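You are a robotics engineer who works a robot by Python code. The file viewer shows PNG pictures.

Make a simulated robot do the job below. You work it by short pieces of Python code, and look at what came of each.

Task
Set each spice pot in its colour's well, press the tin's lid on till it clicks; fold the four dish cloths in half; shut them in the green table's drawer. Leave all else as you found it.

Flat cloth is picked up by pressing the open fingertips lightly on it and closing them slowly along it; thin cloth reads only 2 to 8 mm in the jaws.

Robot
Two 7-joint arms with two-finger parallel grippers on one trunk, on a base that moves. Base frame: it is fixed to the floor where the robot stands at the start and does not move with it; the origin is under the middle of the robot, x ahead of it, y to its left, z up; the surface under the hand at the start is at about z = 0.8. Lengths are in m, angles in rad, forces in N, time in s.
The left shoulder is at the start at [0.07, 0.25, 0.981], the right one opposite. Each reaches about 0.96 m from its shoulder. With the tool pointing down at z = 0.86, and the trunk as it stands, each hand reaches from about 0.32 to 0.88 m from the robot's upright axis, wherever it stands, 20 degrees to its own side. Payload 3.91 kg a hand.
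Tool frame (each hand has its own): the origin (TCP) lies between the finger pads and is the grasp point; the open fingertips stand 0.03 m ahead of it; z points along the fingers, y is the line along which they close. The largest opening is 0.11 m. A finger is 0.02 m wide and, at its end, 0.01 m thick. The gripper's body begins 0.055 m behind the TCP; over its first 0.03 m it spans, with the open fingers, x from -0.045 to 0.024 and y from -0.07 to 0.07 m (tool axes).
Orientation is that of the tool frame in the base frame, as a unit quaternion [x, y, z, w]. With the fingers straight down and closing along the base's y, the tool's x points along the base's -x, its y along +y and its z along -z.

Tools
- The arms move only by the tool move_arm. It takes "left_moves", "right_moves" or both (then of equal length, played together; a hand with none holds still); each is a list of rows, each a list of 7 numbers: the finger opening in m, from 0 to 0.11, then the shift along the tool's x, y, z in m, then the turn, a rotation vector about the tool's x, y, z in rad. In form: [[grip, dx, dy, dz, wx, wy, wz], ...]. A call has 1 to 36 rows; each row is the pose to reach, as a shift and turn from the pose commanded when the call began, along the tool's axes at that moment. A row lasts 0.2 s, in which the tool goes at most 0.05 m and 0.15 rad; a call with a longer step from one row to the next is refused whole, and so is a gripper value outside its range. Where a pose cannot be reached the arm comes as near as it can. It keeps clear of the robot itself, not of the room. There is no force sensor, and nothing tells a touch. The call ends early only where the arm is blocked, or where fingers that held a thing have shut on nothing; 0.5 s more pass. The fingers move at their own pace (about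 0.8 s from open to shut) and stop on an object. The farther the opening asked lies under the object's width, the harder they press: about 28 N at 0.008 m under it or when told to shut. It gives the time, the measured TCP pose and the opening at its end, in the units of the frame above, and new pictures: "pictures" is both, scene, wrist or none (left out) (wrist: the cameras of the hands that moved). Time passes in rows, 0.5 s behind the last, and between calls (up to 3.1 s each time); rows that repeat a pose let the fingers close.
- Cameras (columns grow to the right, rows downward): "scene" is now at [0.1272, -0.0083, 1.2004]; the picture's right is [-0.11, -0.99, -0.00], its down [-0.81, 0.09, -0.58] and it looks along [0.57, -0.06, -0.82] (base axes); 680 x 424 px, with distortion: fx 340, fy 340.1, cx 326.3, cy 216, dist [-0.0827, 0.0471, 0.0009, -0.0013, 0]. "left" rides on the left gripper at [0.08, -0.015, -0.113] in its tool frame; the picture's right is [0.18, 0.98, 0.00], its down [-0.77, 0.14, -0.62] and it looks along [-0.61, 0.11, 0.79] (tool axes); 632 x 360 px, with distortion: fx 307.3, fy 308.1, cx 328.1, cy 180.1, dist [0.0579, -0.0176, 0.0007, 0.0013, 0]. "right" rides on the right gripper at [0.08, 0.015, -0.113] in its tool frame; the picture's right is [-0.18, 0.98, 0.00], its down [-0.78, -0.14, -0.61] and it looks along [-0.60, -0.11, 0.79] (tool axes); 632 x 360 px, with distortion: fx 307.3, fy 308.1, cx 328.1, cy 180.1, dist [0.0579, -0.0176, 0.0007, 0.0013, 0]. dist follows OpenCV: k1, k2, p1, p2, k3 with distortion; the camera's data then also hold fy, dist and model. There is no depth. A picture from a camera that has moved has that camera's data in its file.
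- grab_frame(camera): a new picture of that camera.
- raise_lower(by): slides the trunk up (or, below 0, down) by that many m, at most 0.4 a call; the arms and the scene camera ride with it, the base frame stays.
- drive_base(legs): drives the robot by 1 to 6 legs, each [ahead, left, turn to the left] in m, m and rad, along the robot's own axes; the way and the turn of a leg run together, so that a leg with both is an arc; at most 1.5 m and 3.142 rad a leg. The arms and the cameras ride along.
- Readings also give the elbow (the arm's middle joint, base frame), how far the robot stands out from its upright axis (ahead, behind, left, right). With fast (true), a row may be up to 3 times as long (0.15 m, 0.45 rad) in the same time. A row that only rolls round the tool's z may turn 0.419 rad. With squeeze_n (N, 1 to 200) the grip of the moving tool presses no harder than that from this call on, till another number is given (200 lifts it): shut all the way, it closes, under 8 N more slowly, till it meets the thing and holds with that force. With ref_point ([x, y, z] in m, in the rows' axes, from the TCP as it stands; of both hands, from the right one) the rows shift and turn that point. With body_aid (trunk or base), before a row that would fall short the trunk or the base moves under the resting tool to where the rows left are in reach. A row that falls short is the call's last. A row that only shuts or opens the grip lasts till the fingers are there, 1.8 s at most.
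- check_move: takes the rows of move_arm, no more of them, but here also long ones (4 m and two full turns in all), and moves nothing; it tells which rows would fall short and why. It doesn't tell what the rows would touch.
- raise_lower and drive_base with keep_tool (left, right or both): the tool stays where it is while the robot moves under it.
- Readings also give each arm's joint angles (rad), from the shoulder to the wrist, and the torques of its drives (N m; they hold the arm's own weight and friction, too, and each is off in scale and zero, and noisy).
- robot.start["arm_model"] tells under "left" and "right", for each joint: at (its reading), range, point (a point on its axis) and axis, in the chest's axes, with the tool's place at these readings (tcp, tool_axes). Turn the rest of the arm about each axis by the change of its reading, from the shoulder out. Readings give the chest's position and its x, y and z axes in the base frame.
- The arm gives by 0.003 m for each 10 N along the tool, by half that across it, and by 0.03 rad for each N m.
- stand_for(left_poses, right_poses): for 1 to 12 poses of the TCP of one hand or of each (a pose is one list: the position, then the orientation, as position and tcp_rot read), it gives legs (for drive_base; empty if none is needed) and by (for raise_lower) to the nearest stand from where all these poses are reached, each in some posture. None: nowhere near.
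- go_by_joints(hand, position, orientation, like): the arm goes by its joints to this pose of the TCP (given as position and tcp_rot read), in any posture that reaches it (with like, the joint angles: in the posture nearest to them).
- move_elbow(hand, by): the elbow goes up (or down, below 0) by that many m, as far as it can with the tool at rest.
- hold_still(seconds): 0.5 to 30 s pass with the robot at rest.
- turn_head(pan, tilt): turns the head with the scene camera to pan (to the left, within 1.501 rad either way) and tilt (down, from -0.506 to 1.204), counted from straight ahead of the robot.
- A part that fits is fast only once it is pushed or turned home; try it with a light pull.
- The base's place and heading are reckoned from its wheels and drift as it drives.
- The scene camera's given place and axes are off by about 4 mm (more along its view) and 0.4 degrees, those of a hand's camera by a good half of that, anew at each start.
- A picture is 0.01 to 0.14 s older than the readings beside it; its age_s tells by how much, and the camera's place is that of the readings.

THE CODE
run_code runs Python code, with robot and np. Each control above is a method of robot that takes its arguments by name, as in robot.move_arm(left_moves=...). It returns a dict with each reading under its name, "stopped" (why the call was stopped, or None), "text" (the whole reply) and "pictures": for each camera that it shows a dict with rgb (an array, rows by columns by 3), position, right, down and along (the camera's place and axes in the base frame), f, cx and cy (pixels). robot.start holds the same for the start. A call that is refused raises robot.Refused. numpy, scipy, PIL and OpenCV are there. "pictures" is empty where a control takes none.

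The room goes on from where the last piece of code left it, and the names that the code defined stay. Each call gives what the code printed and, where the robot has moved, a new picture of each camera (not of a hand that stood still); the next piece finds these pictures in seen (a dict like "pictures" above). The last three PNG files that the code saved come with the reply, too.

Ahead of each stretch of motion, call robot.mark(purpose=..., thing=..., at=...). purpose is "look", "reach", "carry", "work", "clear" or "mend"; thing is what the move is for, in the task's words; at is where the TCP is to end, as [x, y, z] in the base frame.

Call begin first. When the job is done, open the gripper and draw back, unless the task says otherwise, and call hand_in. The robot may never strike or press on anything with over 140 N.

Request:
begin()

```text
The code runs in /workdir/runs/start0.
t: 0.0
left_position: [0.4721, 0.1657, 0.8592]
left_tcp_rot: [0.001, 1.0, 0.0, -0.006]
left_grip_width: 0.1099
left_joint angles: [1.607, 0.78, -1.41, 2.11, 1.698, -1.717, 1.34]
left_joint torques: [27.41, -0.17, 7.92, -1.34, 0.09, 0.12, 0.17]
left_elbow: [0.368, 0.5181, 0.995]
right_position: [0.5106, -0.3113, 0.9236]
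right_tcp_rot: [-0.003, 1.0, -0.001, -0.003]
right_grip_width: 0.1099
right_joint angles: [1.946, 1.056, -1.667, 1.962, -1.309, 1.719, -2.231]
right_joint torques: [19.92, -3.48, 6.43, -3.34, 0.05, -0.03, -0.04]
right_elbow: [0.27, -0.588, 1.058]
trunk travel left (down, up): [-0.416, 0.524]
robot x, y, heading: [-0.0013, -0.0036, -0.001]
stands out: [0.57, 0.29, 0.59, 0.66]
chest position: [0.0035, -0.0003, 0.9806]
chest axes: [[1.0, 0.0, -0.0036], [0.0, 1.0, 0.0005], [0.0036, -0.0005, 1.0]]
head pan, tilt: [-0.106, 0.951]
at 0 s; pictures: scene, right, left
```

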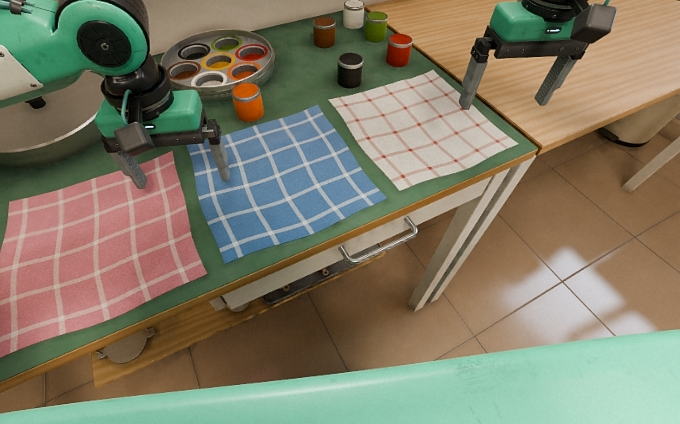

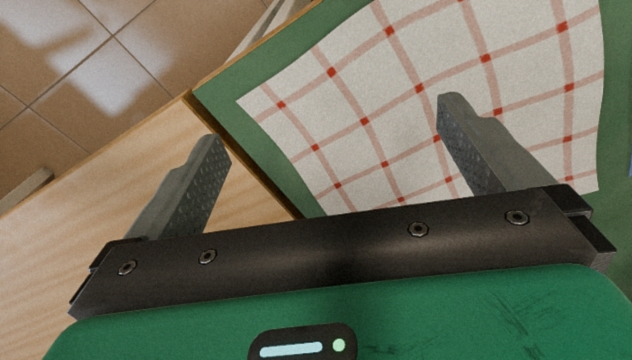

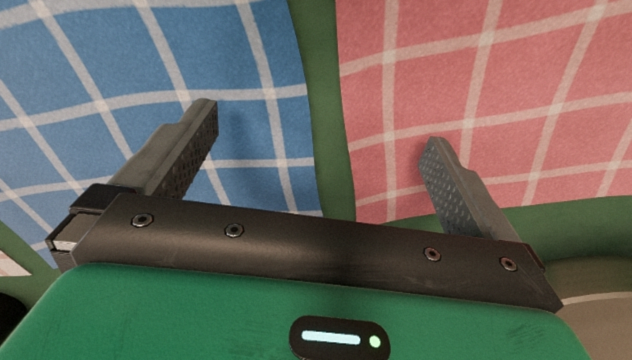

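```python
import json, numpy as np, cv2
from PIL import Image
for k,v in robot.start.items():
    if k!='pictures': print(k, v if k!='text' else '')
print({k:{a:b for a,b in v.items() if a!='rgb'} for k,v in robot.start['pictures'].items()})
import os; print(os.listdir('.'))
print([m for m in dir(robot) if not m.startswith('_')])
def save(p,name,scale=2,crop=None):
    im=p['rgb'] if isinstance(p,dict) else p
    if crop: im=im[crop[1]:crop[3],crop[0]:crop[2]]
    im=cv2.resize(im,None,fx=scale,fy=scale,interpolation=cv2.INTER_CUBIC)
    Image.fromarray(im).save(name)
save(robot.start['pictures']['scene'],'a.png',2.5)
```

```text
stopped None
text 
t 0.0
left_position [0.4721, 0.1657, 0.8592]
left_tcp_rot [0.001, 1.0, 0.0, -0.006]
left_grip_width 0.1099
left_joint angles [1.607, 0.78, -1.41, 2.11, 1.698, -1.717, 1.34]
left_joint torques [27.41, -0.17, 7.92, -1.34, 0.09, 0.12, 0.17]
left_elbow [0.368, 0.5181, 0.995]
right_position [0.5106, -0.3113, 0.9236]
right_tcp_rot [-0.003, 1.0, -0.001, -0.003]
right_grip_width 0.1099
right_joint angles [1.946, 1.056, -1.667, 1.962, -1.309, 1.719, -2.231]
right_joint torques [19.92, -3.48, 6.43, -3.34, 0.05, -0.03, -0.04]
right_elbow [0.27, -0.588, 1.058]
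trunk travel left (down, up) [-0.416, 0.524]
robot x, y, heading [-0.0013, -0.0036, -0.001]
stands out [0.57, 0.29, 0.59, 0.66]
chest position [0.0035, -0.0003, 0.9806]
chest axes [[1.0, 0.0, -0.0036], [0.0, 1.0, 0.0005], [0.0036, -0.0005, 1.0]]
head pan, tilt [-0.106, 0.951]
arm_model {'left': {'at': [1.60832, 0.78086, -1.4111, 2.11045, 1.69786, -1.71828, 1.34024], 'range': [[-1.15192, 2.96706], [-0.40143, 2.56563], [-2.56563, 2.56563], [0.03491, 2.51327], [-2.86234, 2.86234], [-2.00713, 2.00713], [-3.00197, 3.00197]], 'point': [[0.0665, 0.1749, 0.0005], [0.0665, 0.2505, 0.0005], [0.1517, 0.3349, 0.0039], [0.3641, 0.518, 0.0157], [0.4101, 0.4088, 0.0355], [0.4668, 0.1665, 0.0723], [0.4666, 0.1664, 0.0173]], 'axis': [[0.0, -1.0, 0.0005], [-0.041, 0.0005, 0.9992], [-0.7097, -0.7039, -0.0288], [0.1524, -0.1135, -0.9818], [-0.2254, 0.9632, -0.1463], [-0.9738, -0.2272, 0.0042], [0.0042, 0.0004, 1.0]], 'slides': [False, False, False, False, False, False, False], 'tcp': [0.466, 0.1664, -0.1177], 'tool_axes': [[-1.0, 0.0012, 0.0042], [0.0012, 1.0, -0.0004], [-0.0042, -0.0004, -1.0]]}, 'right': {'at': [1.94674, 1.05627, -1.66627, 1.96175, -1.30882, 1.71915, -2.23036], 'range': [[-1.15192, 2.96706], [-0.40143, 2.56563], [-2.56563, 2.56563], [0.03491, 2.51327], [-2.86234, 2.86234], [-2.00713, 2.00713], [-3.00197, 3.00197]], 'point': [[0.0665, -0.1739, 0.0007], [0.0665, -0.2495, 0.0007], [0.1213, -0.354, 0.0226], [0.2661, -0.5879, 0.0784], [0.3523, -0.5074, 0.1008], [0.504, -0.3099, 0.1373], [0.5039, -0.3101, 0.0823]], 'axis': [[0.0, -1.0, 0.0005], [0.3705, -0.0004, -0.9288], [0.4571, -0.8704, 0.1827], [-0.2917, 0.0474, 0.9553], [0.6026, 0.7847, 0.1451], [-0.793, 0.6092, -0.0013], [-0.0007, -0.0029, -1.0]], 'slides': [False, False, False, False, False, False, False], 'tcp': [0.5038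, -0.3105, -0.0527], 'tool_axes': [[-1.0, -0.0045, 0.0007], [-0.0045, 1.0, -0.0029], [-0.0007, -0.0029, -1.0]]}}
{'scene': {'position': array([ 0.1272, -0.0083,  1.2004]), 'right': array([-1.056e-01, -9.944e-01, -1.000e-04]), 'down': array([-0.8115,  0.0862, -0.5779]), 'along': array([ 0.5747, -0.061 , -0.8161]), 'f': 340.0, 'cx': 326.3, 'cy': 216.0, 'fy': 340.1, 'dist': array([-0.0827,  0.0471,  0.0009, -0.0013,  0.    ]), 'model': 'radial', 'age_s': 0.025}, 'right': {'position': array([ 0.4305, -0.2971,  1.0379]), 'right': array([ 0.1746,  0.9847, -0.0035]), 'down': array([ 0.7808, -0.1363,  0.6097]), 'along': array([ 0.5999, -0.1092, -0.7926]), 'f': 307.3, 'cx': 328.1, 'cy': 180.1, 'fy': 308.1, 'dist': array([ 0.0579, -0.0176,  0.0007,  0.0013,  0.    ]), 'model': 'radial', 'age_s': 0.027}, 'left': {'position': array([0.3945, 0.1511, 0.9725]), 'right': array([-0.1764,  0.9843,  0.0022]), 'down': array([0.7826, 0.1389, 0.6068]), 'along': array([ 0.597 ,  0.1087, -0.7949]), 'f': 307.3, 'cx': 328.1, 'cy': 180.1, 'fy': 308.1, 'dist': array([ 0.0579, -0.0176,  0.0007,  0.0013,  0.    ]), 'model': 'radial', 'age_s': 0.029}}
['now.json', '.link', '.new', '.mark', '.shown', 'printed.txt', 'pics']
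['Refused', 'start']
at 0 s; pictures: a.png
```

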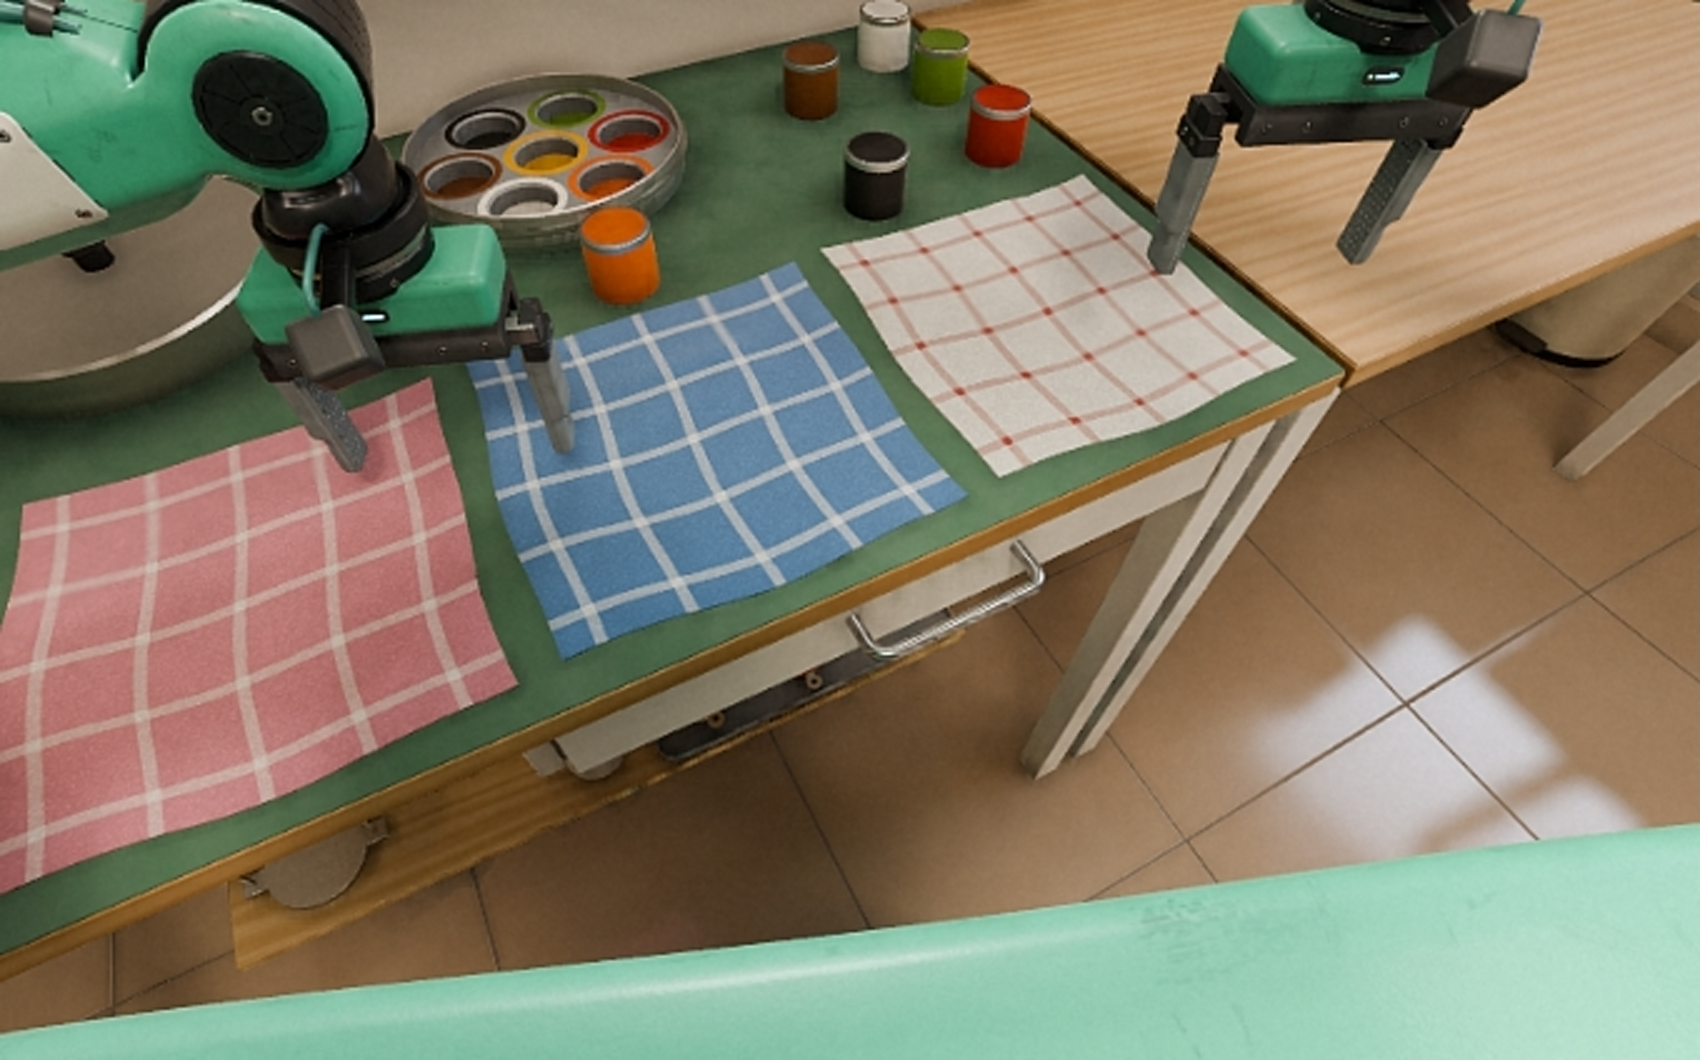

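```python
P={'s0':robot.start['pictures']['scene'],'l0':robot.start['pictures']['left'],'r0':robot.start['pictures']['right']}
robot.mark(purpose='look',thing='table: cloths, tin, lid',at=[0.4721,0.1657,0.8592])
r=robot.turn_head(pan=0.75,tilt=0.75); P['s1']=r['pictures']['scene']
save(P['s1'],'a.png',2.5)
r=robot.turn_head(pan=0.0,tilt=0.5); P['s2']=r['pictures']['scene']
save(P['s2'],'b.png',2.5)
print(r['text'])
```

```text
t: 3.1
left_position: [0.4721, 0.1654, 0.8595]
left_tcp_rot: [0.001, 1.0, 0.001, -0.006]
left_grip_width: 0.1099
left_joint angles: [1.609, 0.78, -1.41, 2.11, 1.7, -1.719, 1.34]
left_joint torques: [27.45, -0.59, 8.11, -1.26, 0.03, 0.17, 0.16]
left_elbow: [0.3679, 0.5169, 0.995]
right_position: [0.5106, -0.3116, 0.9236]
right_tcp_rot: [-0.003, 1.0, -0.001, -0.004]
right_grip_width: 0.1099
right_joint angles: [1.946, 1.056, -1.667, 1.962, -1.307, 1.719, -2.231]
right_joint torques: [20.02, -3.75, 6.53, -3.33, 0.06, -0.03, -0.01]
right_elbow: [0.27, -0.5889, 1.058]
trunk travel left (down, up): [-0.416, 0.524]
robot x, y, heading: [-0.0013, -0.0036, -0.001]
stands out: [0.57, 0.29, 0.59, 0.66]
chest position: [0.0035, -0.0003, 0.9806]
chest axes: [[1.0, 0.0, -0.0036], [0.0, 1.0, 0.0005], [0.0036, -0.0005, 1.0]]
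head pan, tilt: [0.0, 0.499]
at 3 s; pictures: scene, a.png, b.png
```

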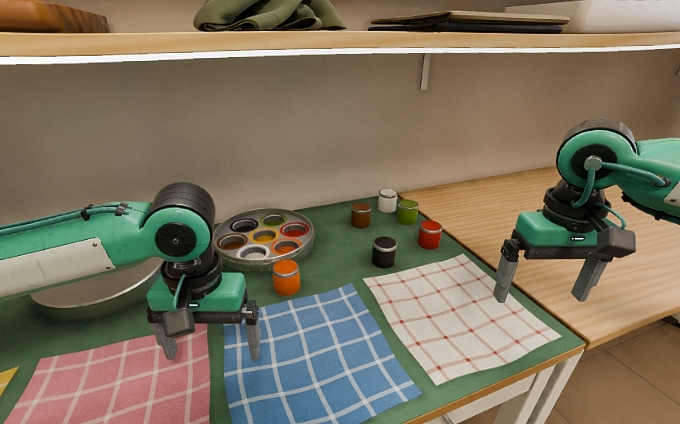

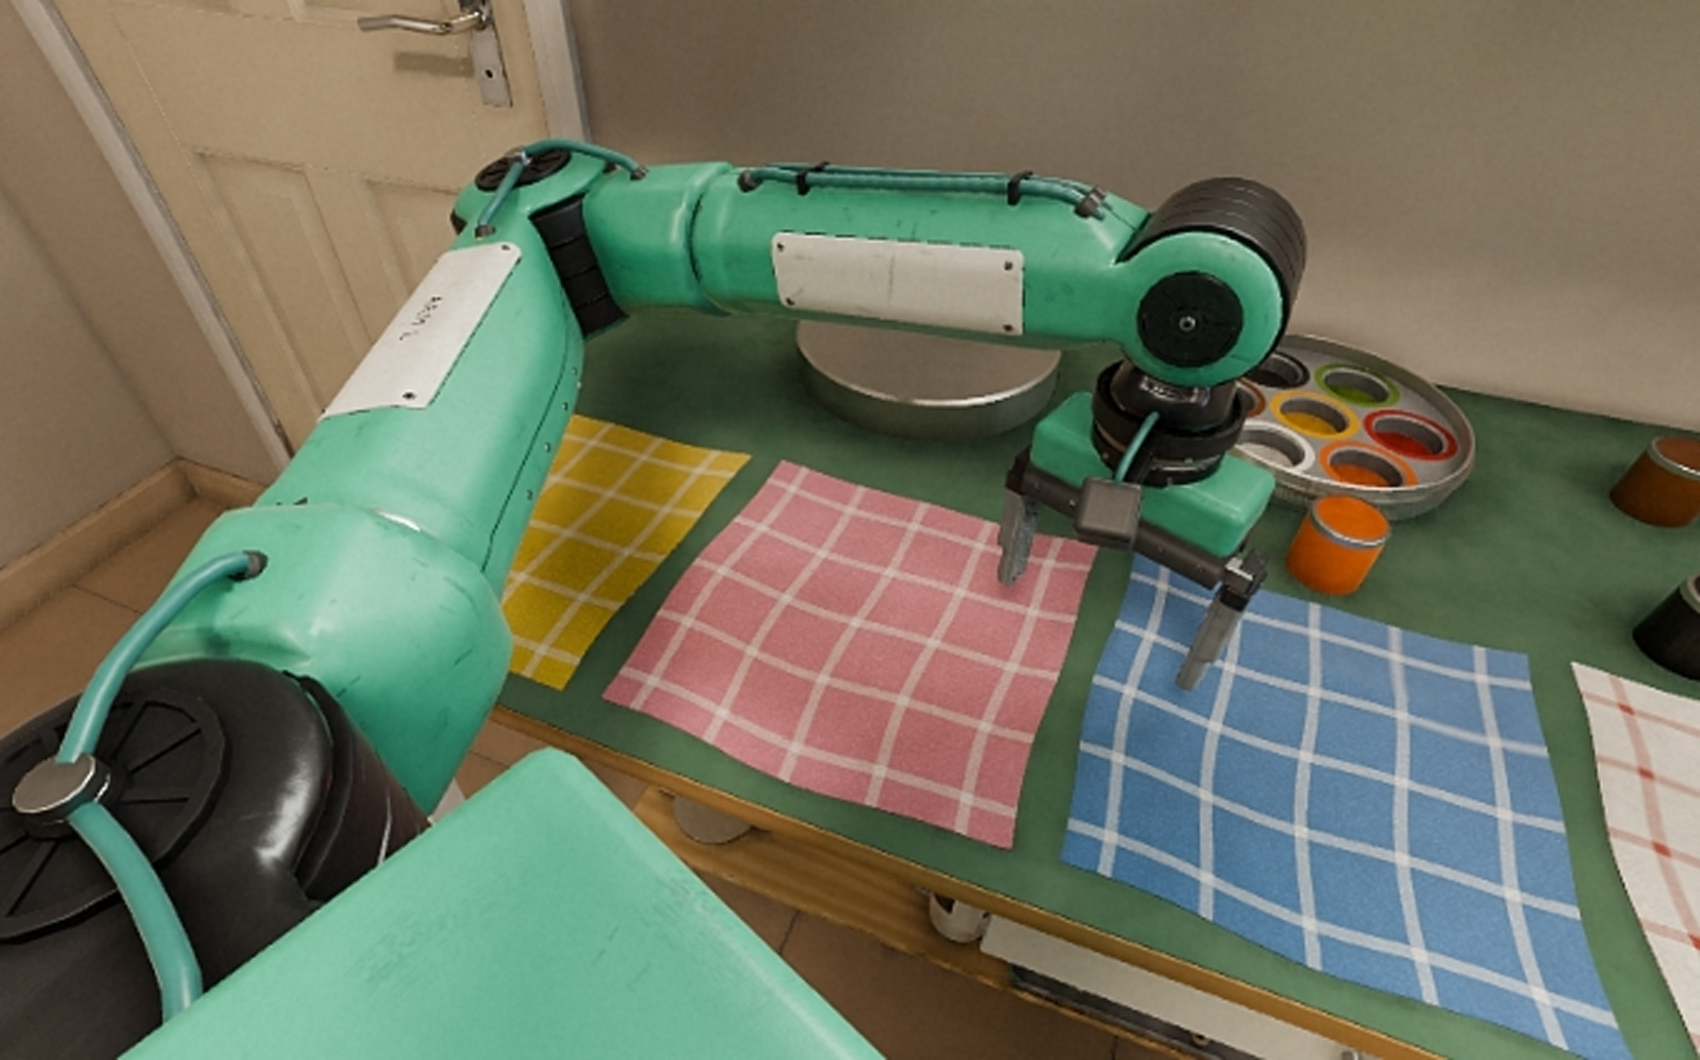

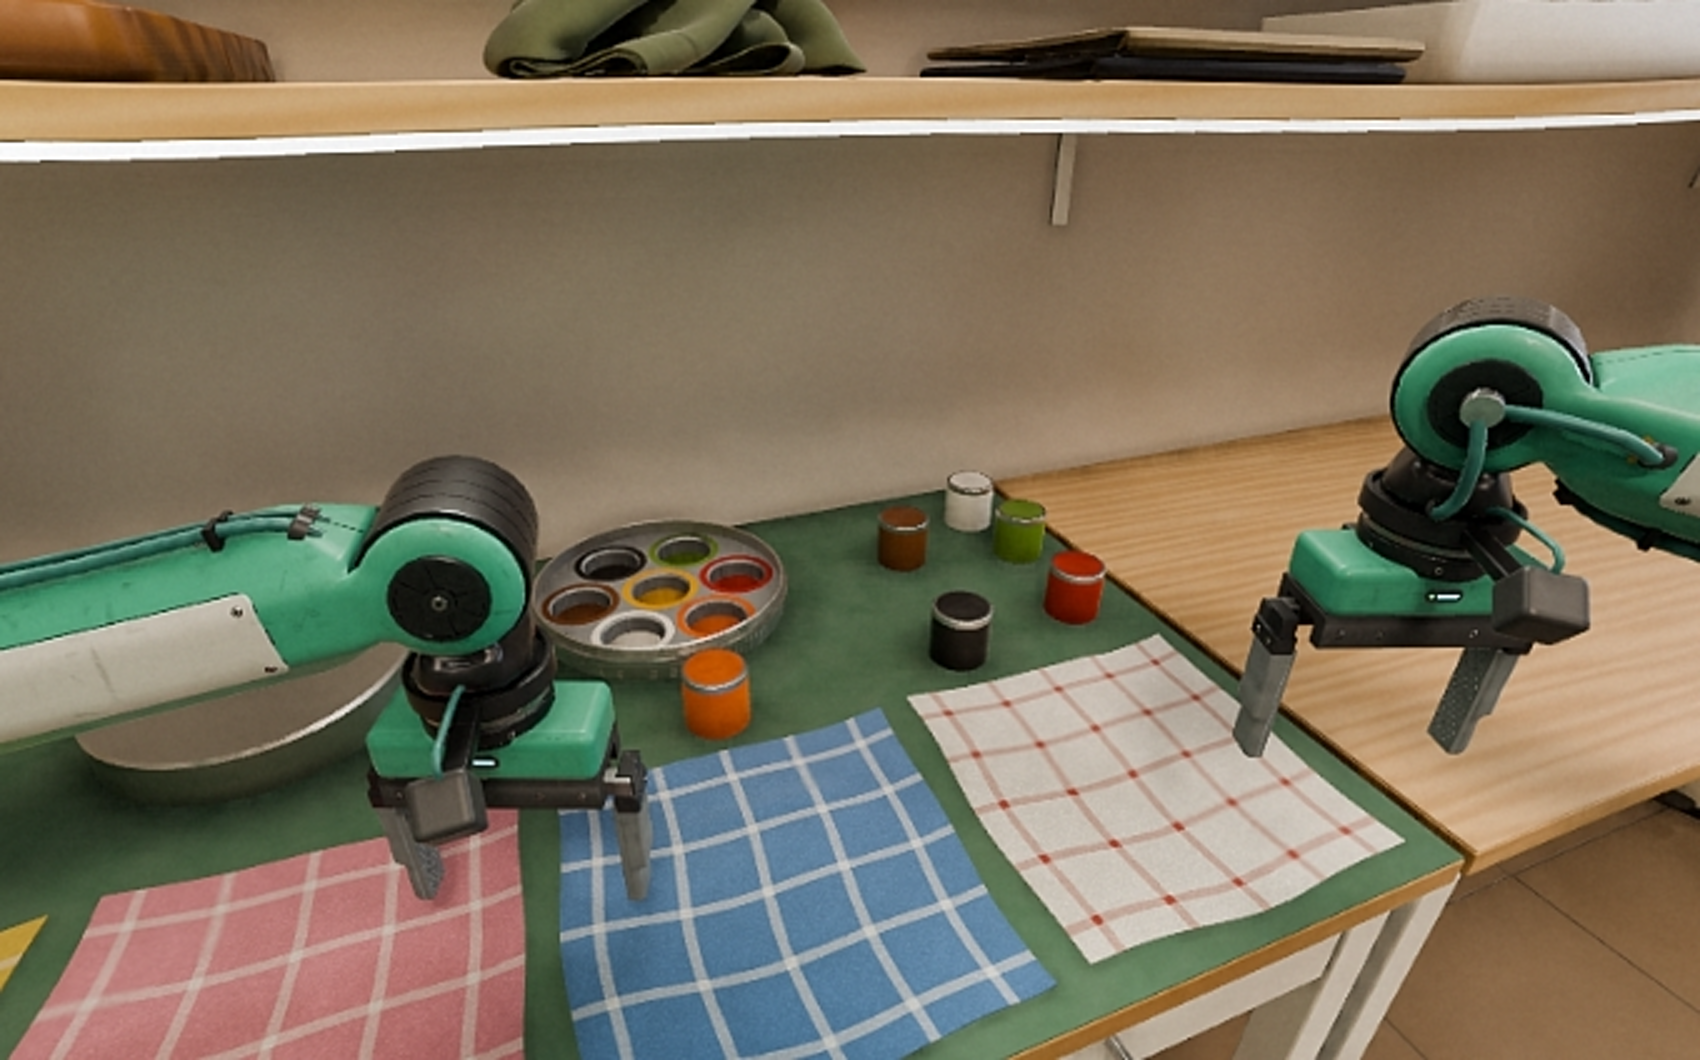

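```python
from scipy.spatial.transform import Rotation as Rot
def KD(p):
    K=np.array([[p['f'],0,p['cx']],[0,p.get('fy',p['f']),p['cy']],[0,0,1.]]); return K,np.array(p['dist'],float)
def RC(p): return np.array([p['right'],p['down'],p['along']],float)
def ray(p,uv):
    K,D=KD(p); n=cv2.undistortPointsIter(np.array(uv,float).reshape(-1,1,2),K,D,None,None,(3,50,1e-9)).reshape(-1,2)
    d=np.c_[n,np.ones(len(n))]@RC(p); d/=np.linalg.norm(d,axis=1,keepdims=True)
    return d if np.ndim(uv)>1 else d[0]
def onz(p,uv,z):
    d=ray(p,uv); o=np.array(p['position'])
    t=(z-o[2])/d[...,2]
    return o+d*(t[...,None] if np.ndim(t) else t)
def proj(p,X):
    K,D=KD(p); Xc=(np.atleast_2d(X)-p['position'])@RC(p).T
    x=Xc[:,0]/Xc[:,2]; y=Xc[:,1]/Xc[:,2]; r2=x*x+y*y
    k=1+D[0]*r2+D[1]*r2**2+D[4]*r2**3
    xd=x*k+2*D[2]*x*y+D[3]*(r2+2*x*x); yd=y*k+D[2]*(r2+2*y*y)+2*D[3]*x*y
    uv=np.c_[K[0,0]*xd+K[0,2],K[1,1]*yd+K[1,2]]
    uv[(Xc[:,2]<=0)|(r2>2.6)]=-1000
    return uv if np.ndim(X)>1 else uv[0]
def tri(obs):
    A=np.zeros((3,3));b=np.zeros(3)
    for p,uv in obs:
        d=ray(p,uv);M=np.eye(3)-np.outer(d,d);A+=M;b+=M@p['position']
    X=np.linalg.solve(A,b)
    return X,[np.round(proj(p,X)-uv,1) for p,uv in obs]
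def top(p,z,xr,yr,res=0.001,grid=0.05,name=None):
    xs=np.arange(xr[1],xr[0],-res); ys=np.arange(yr[1],yr[0],-res)
    X,Y=np.meshgrid(xs,ys,indexing='ij')
    uv=proj(p,np.c_[X.ravel(),Y.ravel(),np.full(X.size,z)]).reshape(X.shape+(2,)).astype(np.float32)
    im=cv2.remap(p['rgb'],uv[...,0],uv[...,1],cv2.INTER_CUBIC)
    if grid:
        ov=im.copy()
        for x in np.arange(np.ceil(xr[0]/grid)*grid,xr[1],grid):
            i=int(round((xr[1]-x)/res)); cv2.line(ov,(0,i),(im.shape[1],i),(0,255,255),1); cv2.putText(im,'%.2f'%x,(2,i-2),0,0.45,(255,255,0),1);cv2.putText(ov,'%.2f'%x,(2,i-2),0,0.45,(255,255,0),1)
        for y in np.arange(np.ceil(yr[0]/grid)*grid,yr[1],grid):
            j=int(round((yr[1]-y)/res)); cv2.line(ov,(j,0),(j,im.shape[0]),(0,255,255),1); cv2.putText(im,'%.2f'%y,(j+2,12),0,0.4,(255,255,0),1);cv2.putText(ov,'%.2f'%y,(j+2,12),0,0.4,(255,255,0),1)
        im=cv2.addWeighted(im,0.7,ov,0.3,0)
    if name: Image.fromarray(im).save(name)
    return im
np.set_printoptions(precision=4,suppress=True)
print(tri([(P['s0'],(1297/2.5,359/2.5)),(P['r0'],(236,100))]))
print(tri([(P['s0'],(1243/2.5,353/2.5)),(P['r0'],(281.5,104.5))]))
print(tri([(P['s0'],(1139/2.5,401/2.5)),(P['r0'],(390,31))]))
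print(tri([(P['s0'],(1084/2.5,175/2.5)),(P['s2'],(1157/2.5,634/2.5))]))
top(P['s0'],0.8,(0.15,1.0),(-0.55,0.6),name='a.png',res=0.0008)
top(P['s1'],0.8,(0.1,1.0),(-0.2,1.0),name='b.png',res=0.0008)
```

```text
(array([ 0.5151, -0.3824,  0.8114]), [array([1.8, 0.7]), array([3.8, 1.9])])
(array([ 0.5268, -0.3496,  0.8078]), [array([1.9, 1.1]), array([3.8, 2.7])])
(array([ 0.4898, -0.262 ,  0.8056]), [array([1.9, 1.7]), array([4.3, 4.3])])
(array([ 0.7766, -0.3124,  0.7933]), [array([-0.,  0.]), array([ 0., -0.])])
at 3 s; pictures: a.png, b.png
```

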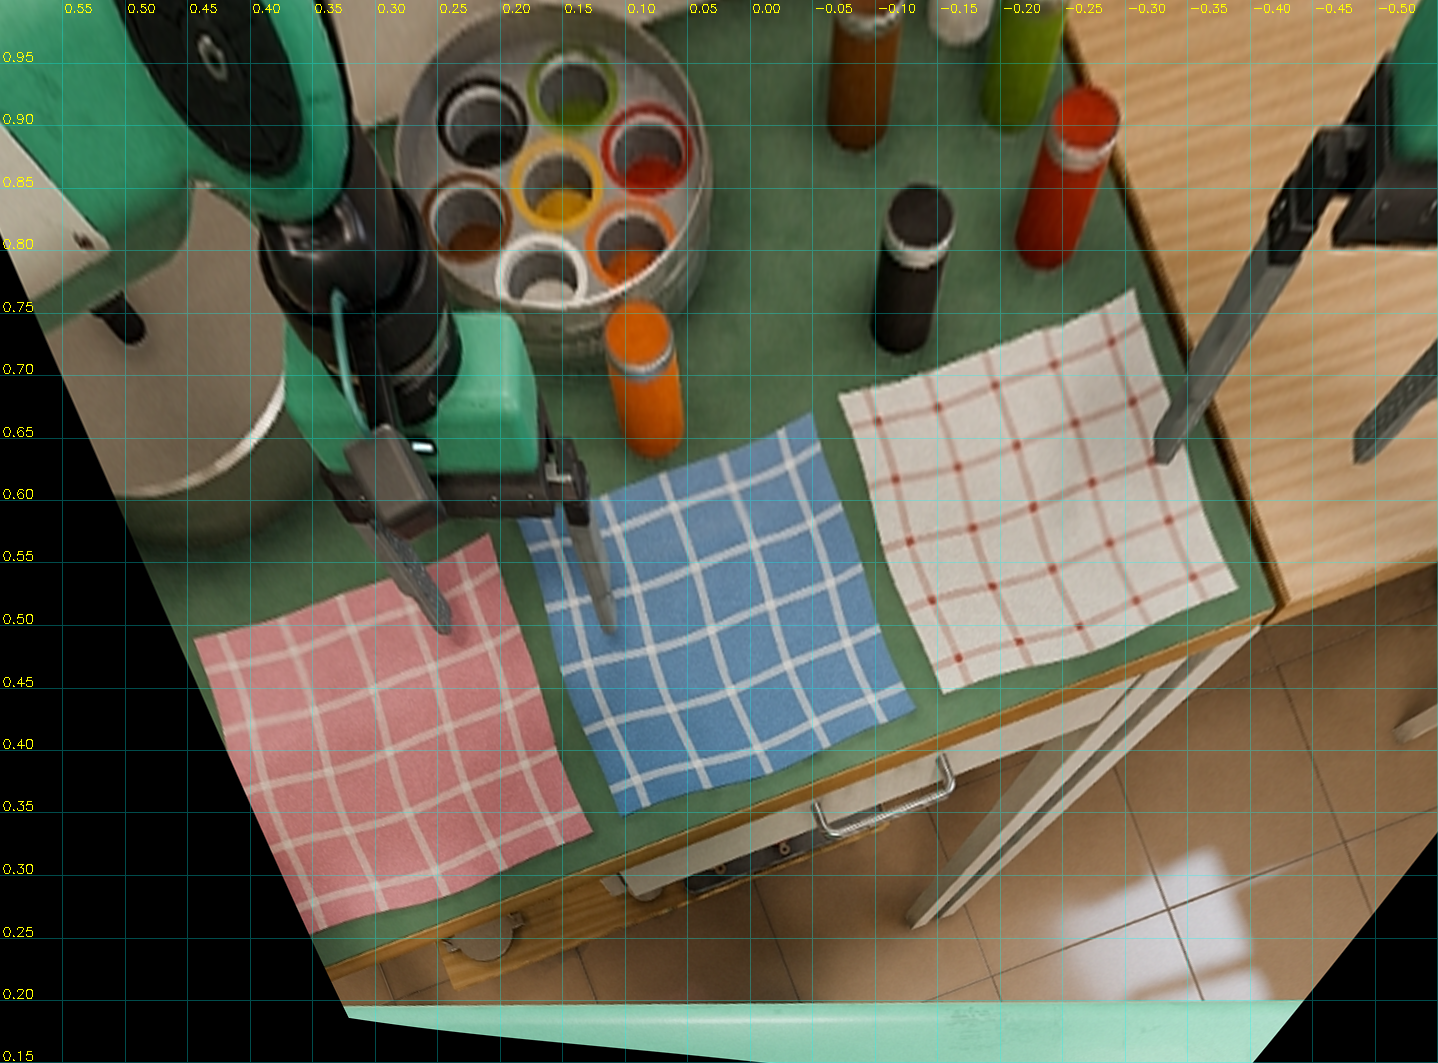

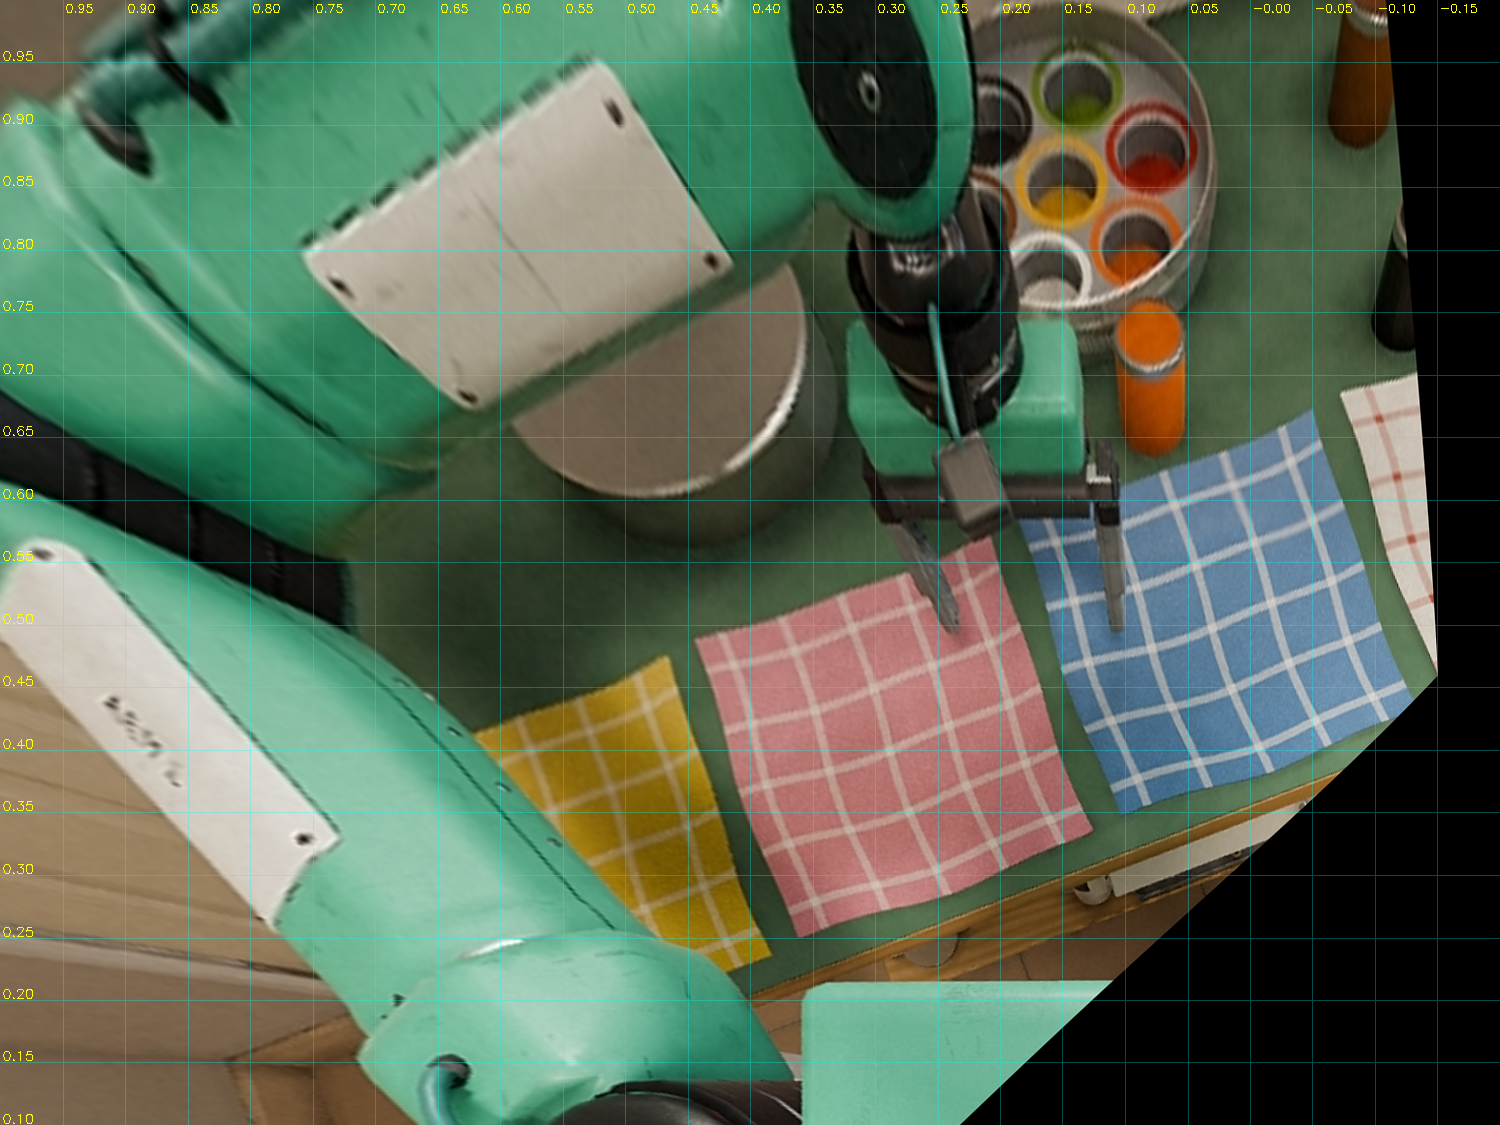

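```python
import time
robot.mark(purpose='look',thing='spice pots, tin and shelf',at=[0.472,0.165,0.96])
r=robot.raise_lower(by=0.10); print(r['text'])
P['s3']=robot.grab_frame(camera='scene')['pictures']['scene']
P['l3']=robot.grab_frame(camera='left')['pictures']['left']
P['r3']=robot.grab_frame(camera='right')['pictures']['right']
save(P['s3'],'a.png',2.5)
print(P['s2']['position'],P['s3']['position'])
```

```text
t: 4.9
left_position: [0.473, 0.1657, 0.9587]
left_tcp_rot: [0.001, 1.0, 0.001, -0.006]
left_grip_width: 0.1099
left_joint angles: [1.607, 0.78, -1.41, 2.108, 1.698, -1.719, 1.339]
left_joint torques: [28.18, -0.42, 8.21, -1.22, 0.18, 0.04, 0.17]
left_elbow: [0.368, 0.5178, 1.094]
right_position: [0.511, -0.3112, 1.0229]
right_tcp_rot: [-0.002, 1.0, -0.001, -0.004]
right_grip_width: 0.1099
right_joint angles: [1.95, 1.056, -1.669, 1.962, -1.307, 1.719, -2.231]
right_joint torques: [20.44, -3.71, 6.61, -3.39, 0.16, 0.03, -0.05]
right_elbow: [0.2699, -0.5881, 1.1571]
trunk travel left (down, up): [-0.516, 0.424]
robot x, y, heading: [-0.0013, -0.0036, -0.001]
stands out: [0.57, 0.29, 0.59, 0.66]
chest position: [0.0042, -0.0005, 1.0799]
chest axes: [[1.0, 0.0, -0.0039], [0.0, 1.0, 0.0005], [0.0039, -0.0005, 1.0]]
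head pan, tilt: [0.0, 0.499]
[ 0.1465 -0.0005  1.2383] [ 0.1472 -0.0006  1.3375]
at 5 s; pictures: scene, right, left, a.png
```

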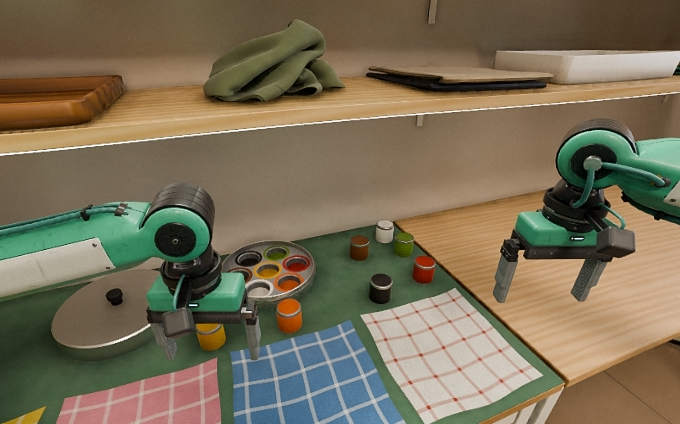

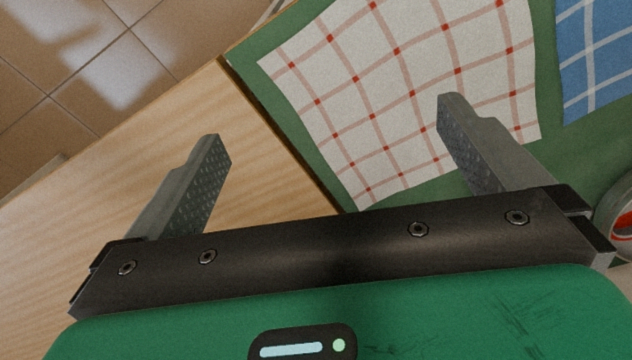

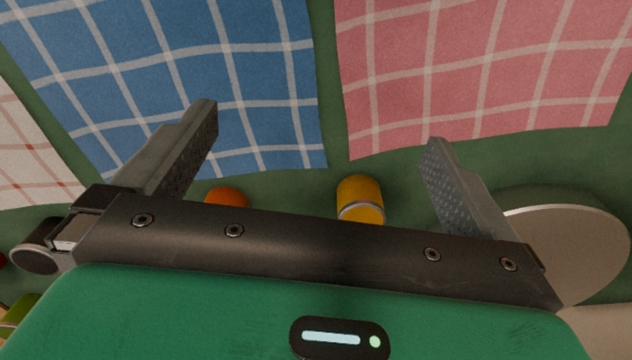

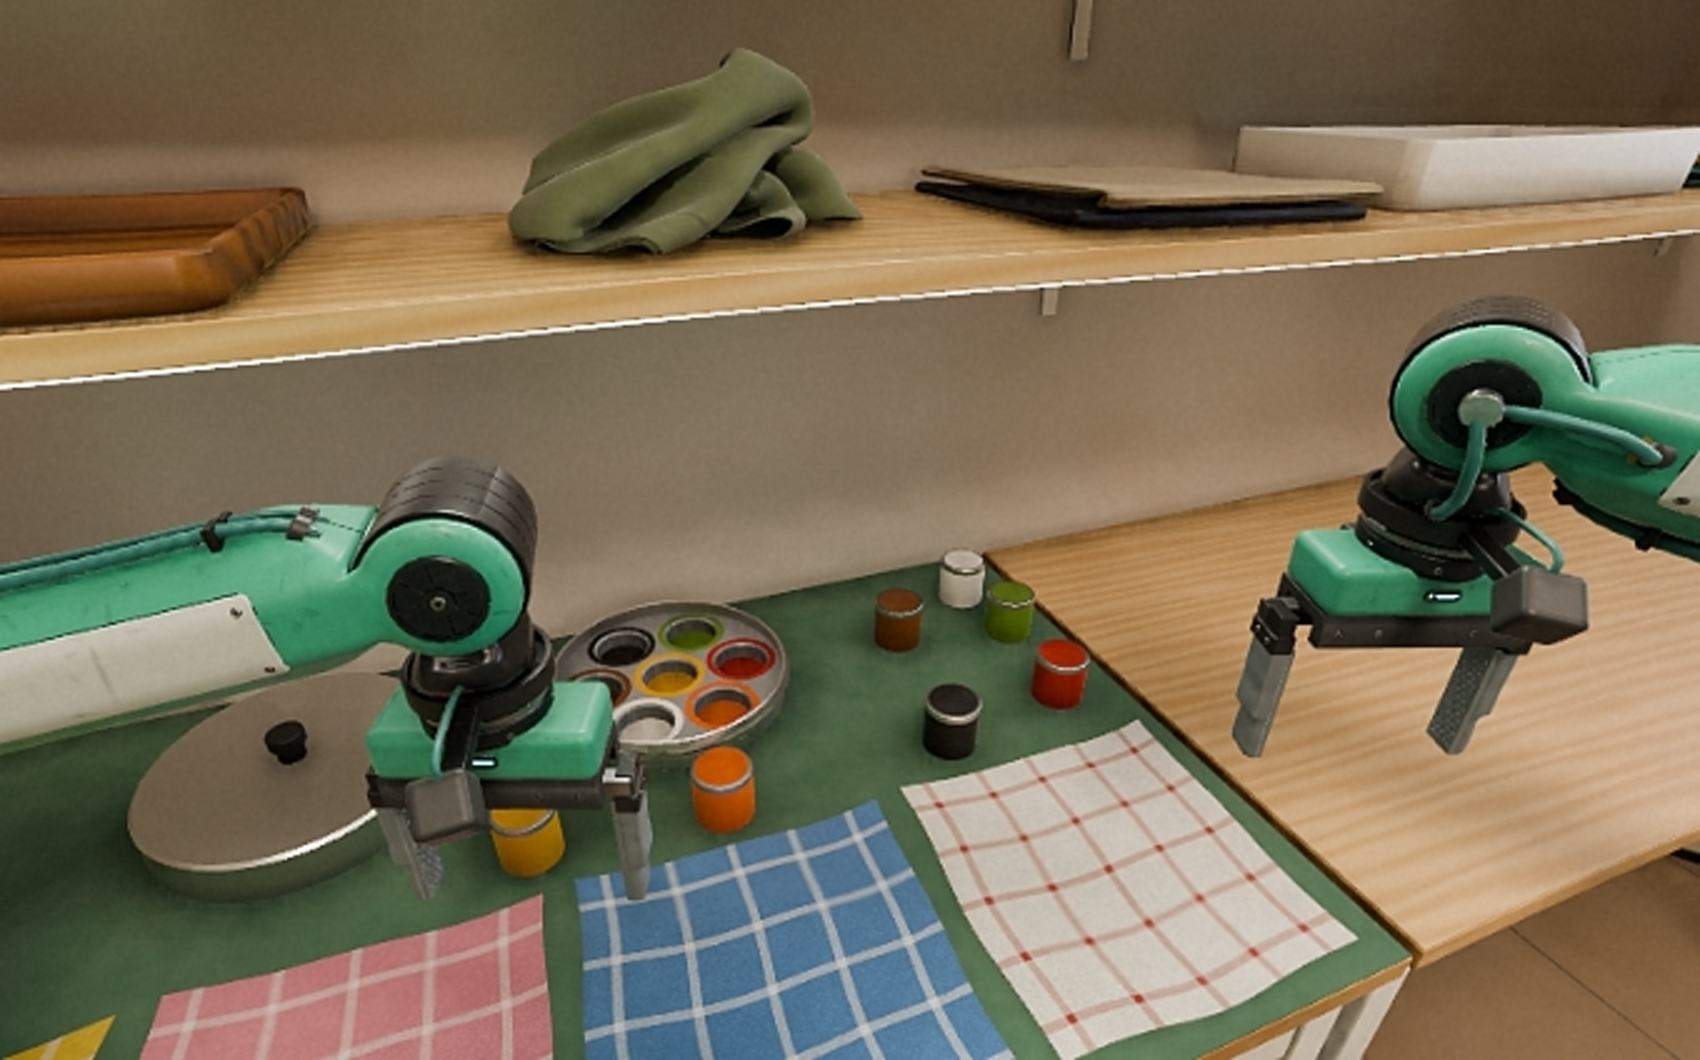

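```python
T0=time.time()
s=2.5
def q(u,v): return ((u+0.5)/s-0.5,(v+0.5)/s-0.5)
for a,b in [((1403,842),(1356,939)),((1157,634),(1140,720)),((908,696),(901,788)),((1090,963),(1090,963)),((880,709),(876,801)),((102,896),(162,996)),((1097,919),(1072,1018)),((1351,830),(1310,924))]:
    print(tri([(P['s2'],q(*a)),(P['s3'],q(*b))]))
print('bracket',tri([(P['s2'],q(1060,224)),(P['s3'],q(1049,315))]))
# table edge
E=onz(P['s0'],[q(0,952),q(700,665),q(1340,374)],0.8);print(E)
d=E[0]-E[2];th=np.arctan2(-d[0],d[1]);print('th',th,np.degrees(th))
n=np.array([np.cos(th),np.sin(th),0]);t=np.array([-np.sin(th),np.cos(th),0])
print(E@n,E@t)
# shelf edge (lower front edge)
def uz(p,uv):
    d=ray(p,uv);return np.array([p['position']@n,p['position'][2]]),np.array([d@n,d[2]])
for a,b in [((850,124),(850,297)),((100,141),(100,374)),((1500,112),(1500,248))]:
    o1,d1=uz(P['s2'],q(*a));o2,d2=uz(P['s3'],q(*b))
    l=np.linalg.solve(np.c_[d1,-d2],o2-o1);print('shelf',o1+l[0]*d1)
print('back',onz(P['s3'],[q(985,555),q(760,598)],0.8)@n)
save(P['s0'],'a.png',8,(150,0,330,130))
save(P['s3'],'b.png',6,(190,205,450,360))
save(P['s3'],'c.png',8,(40,255,200,370))
```

```text
(array([ 0.5262, -0.3889,  0.8019]), [array([0.1, 0. ]), array([-0.1, -0. ])])
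(array([ 0.7675, -0.3088,  0.8001]), [array([0.7, 0.1]), array([-0.7, -0.2])])
(array([ 0.672 , -0.0721,  0.8095]), [array([-0.1, -0. ]), array([0.1, 0. ])])
(array([  82.0432,  -42.7923, -119.212 ]), [array([ 0., -0.]), array([-0.,  0.])])
(array([ 0.6617, -0.05  ,  0.805 ]), [array([0.1, 0. ]), array([-0.1, -0. ])])
(array([0.4831, 0.4379, 0.8047]), [array([-0.2,  0.1]), array([ 0.2, -0.1])])
(array([ 0.4706, -0.1672,  0.8037]), [array([0.2, 0.1]), array([-0.2, -0.1])])
(array([ 0.549 , -0.3707,  0.7883]), [array([0.1, 0.1]), array([-0.1, -0. ])])
bracket (array([ 1.1009, -0.2632,  1.1032]), [array([-0., -0.]), array([0., 0.])])
[[ 0.2275  0.3411  0.8   ]
 [ 0.3363  0.0309  0.8   ]
 [ 0.512  -0.415   0.8   ]]
th 0.35995574638340133 20.623945079250344
[0.333  0.3256 0.333 ] [ 0.2391 -0.0895 -0.5687]
shelf [0.6287 1.2171]
shelf [0.6132 1.219 ]
shelf [0.5968 1.2249]
back [0.9397 0.9444]
at 5 s; pictures: a.png, b.png, c.png
```

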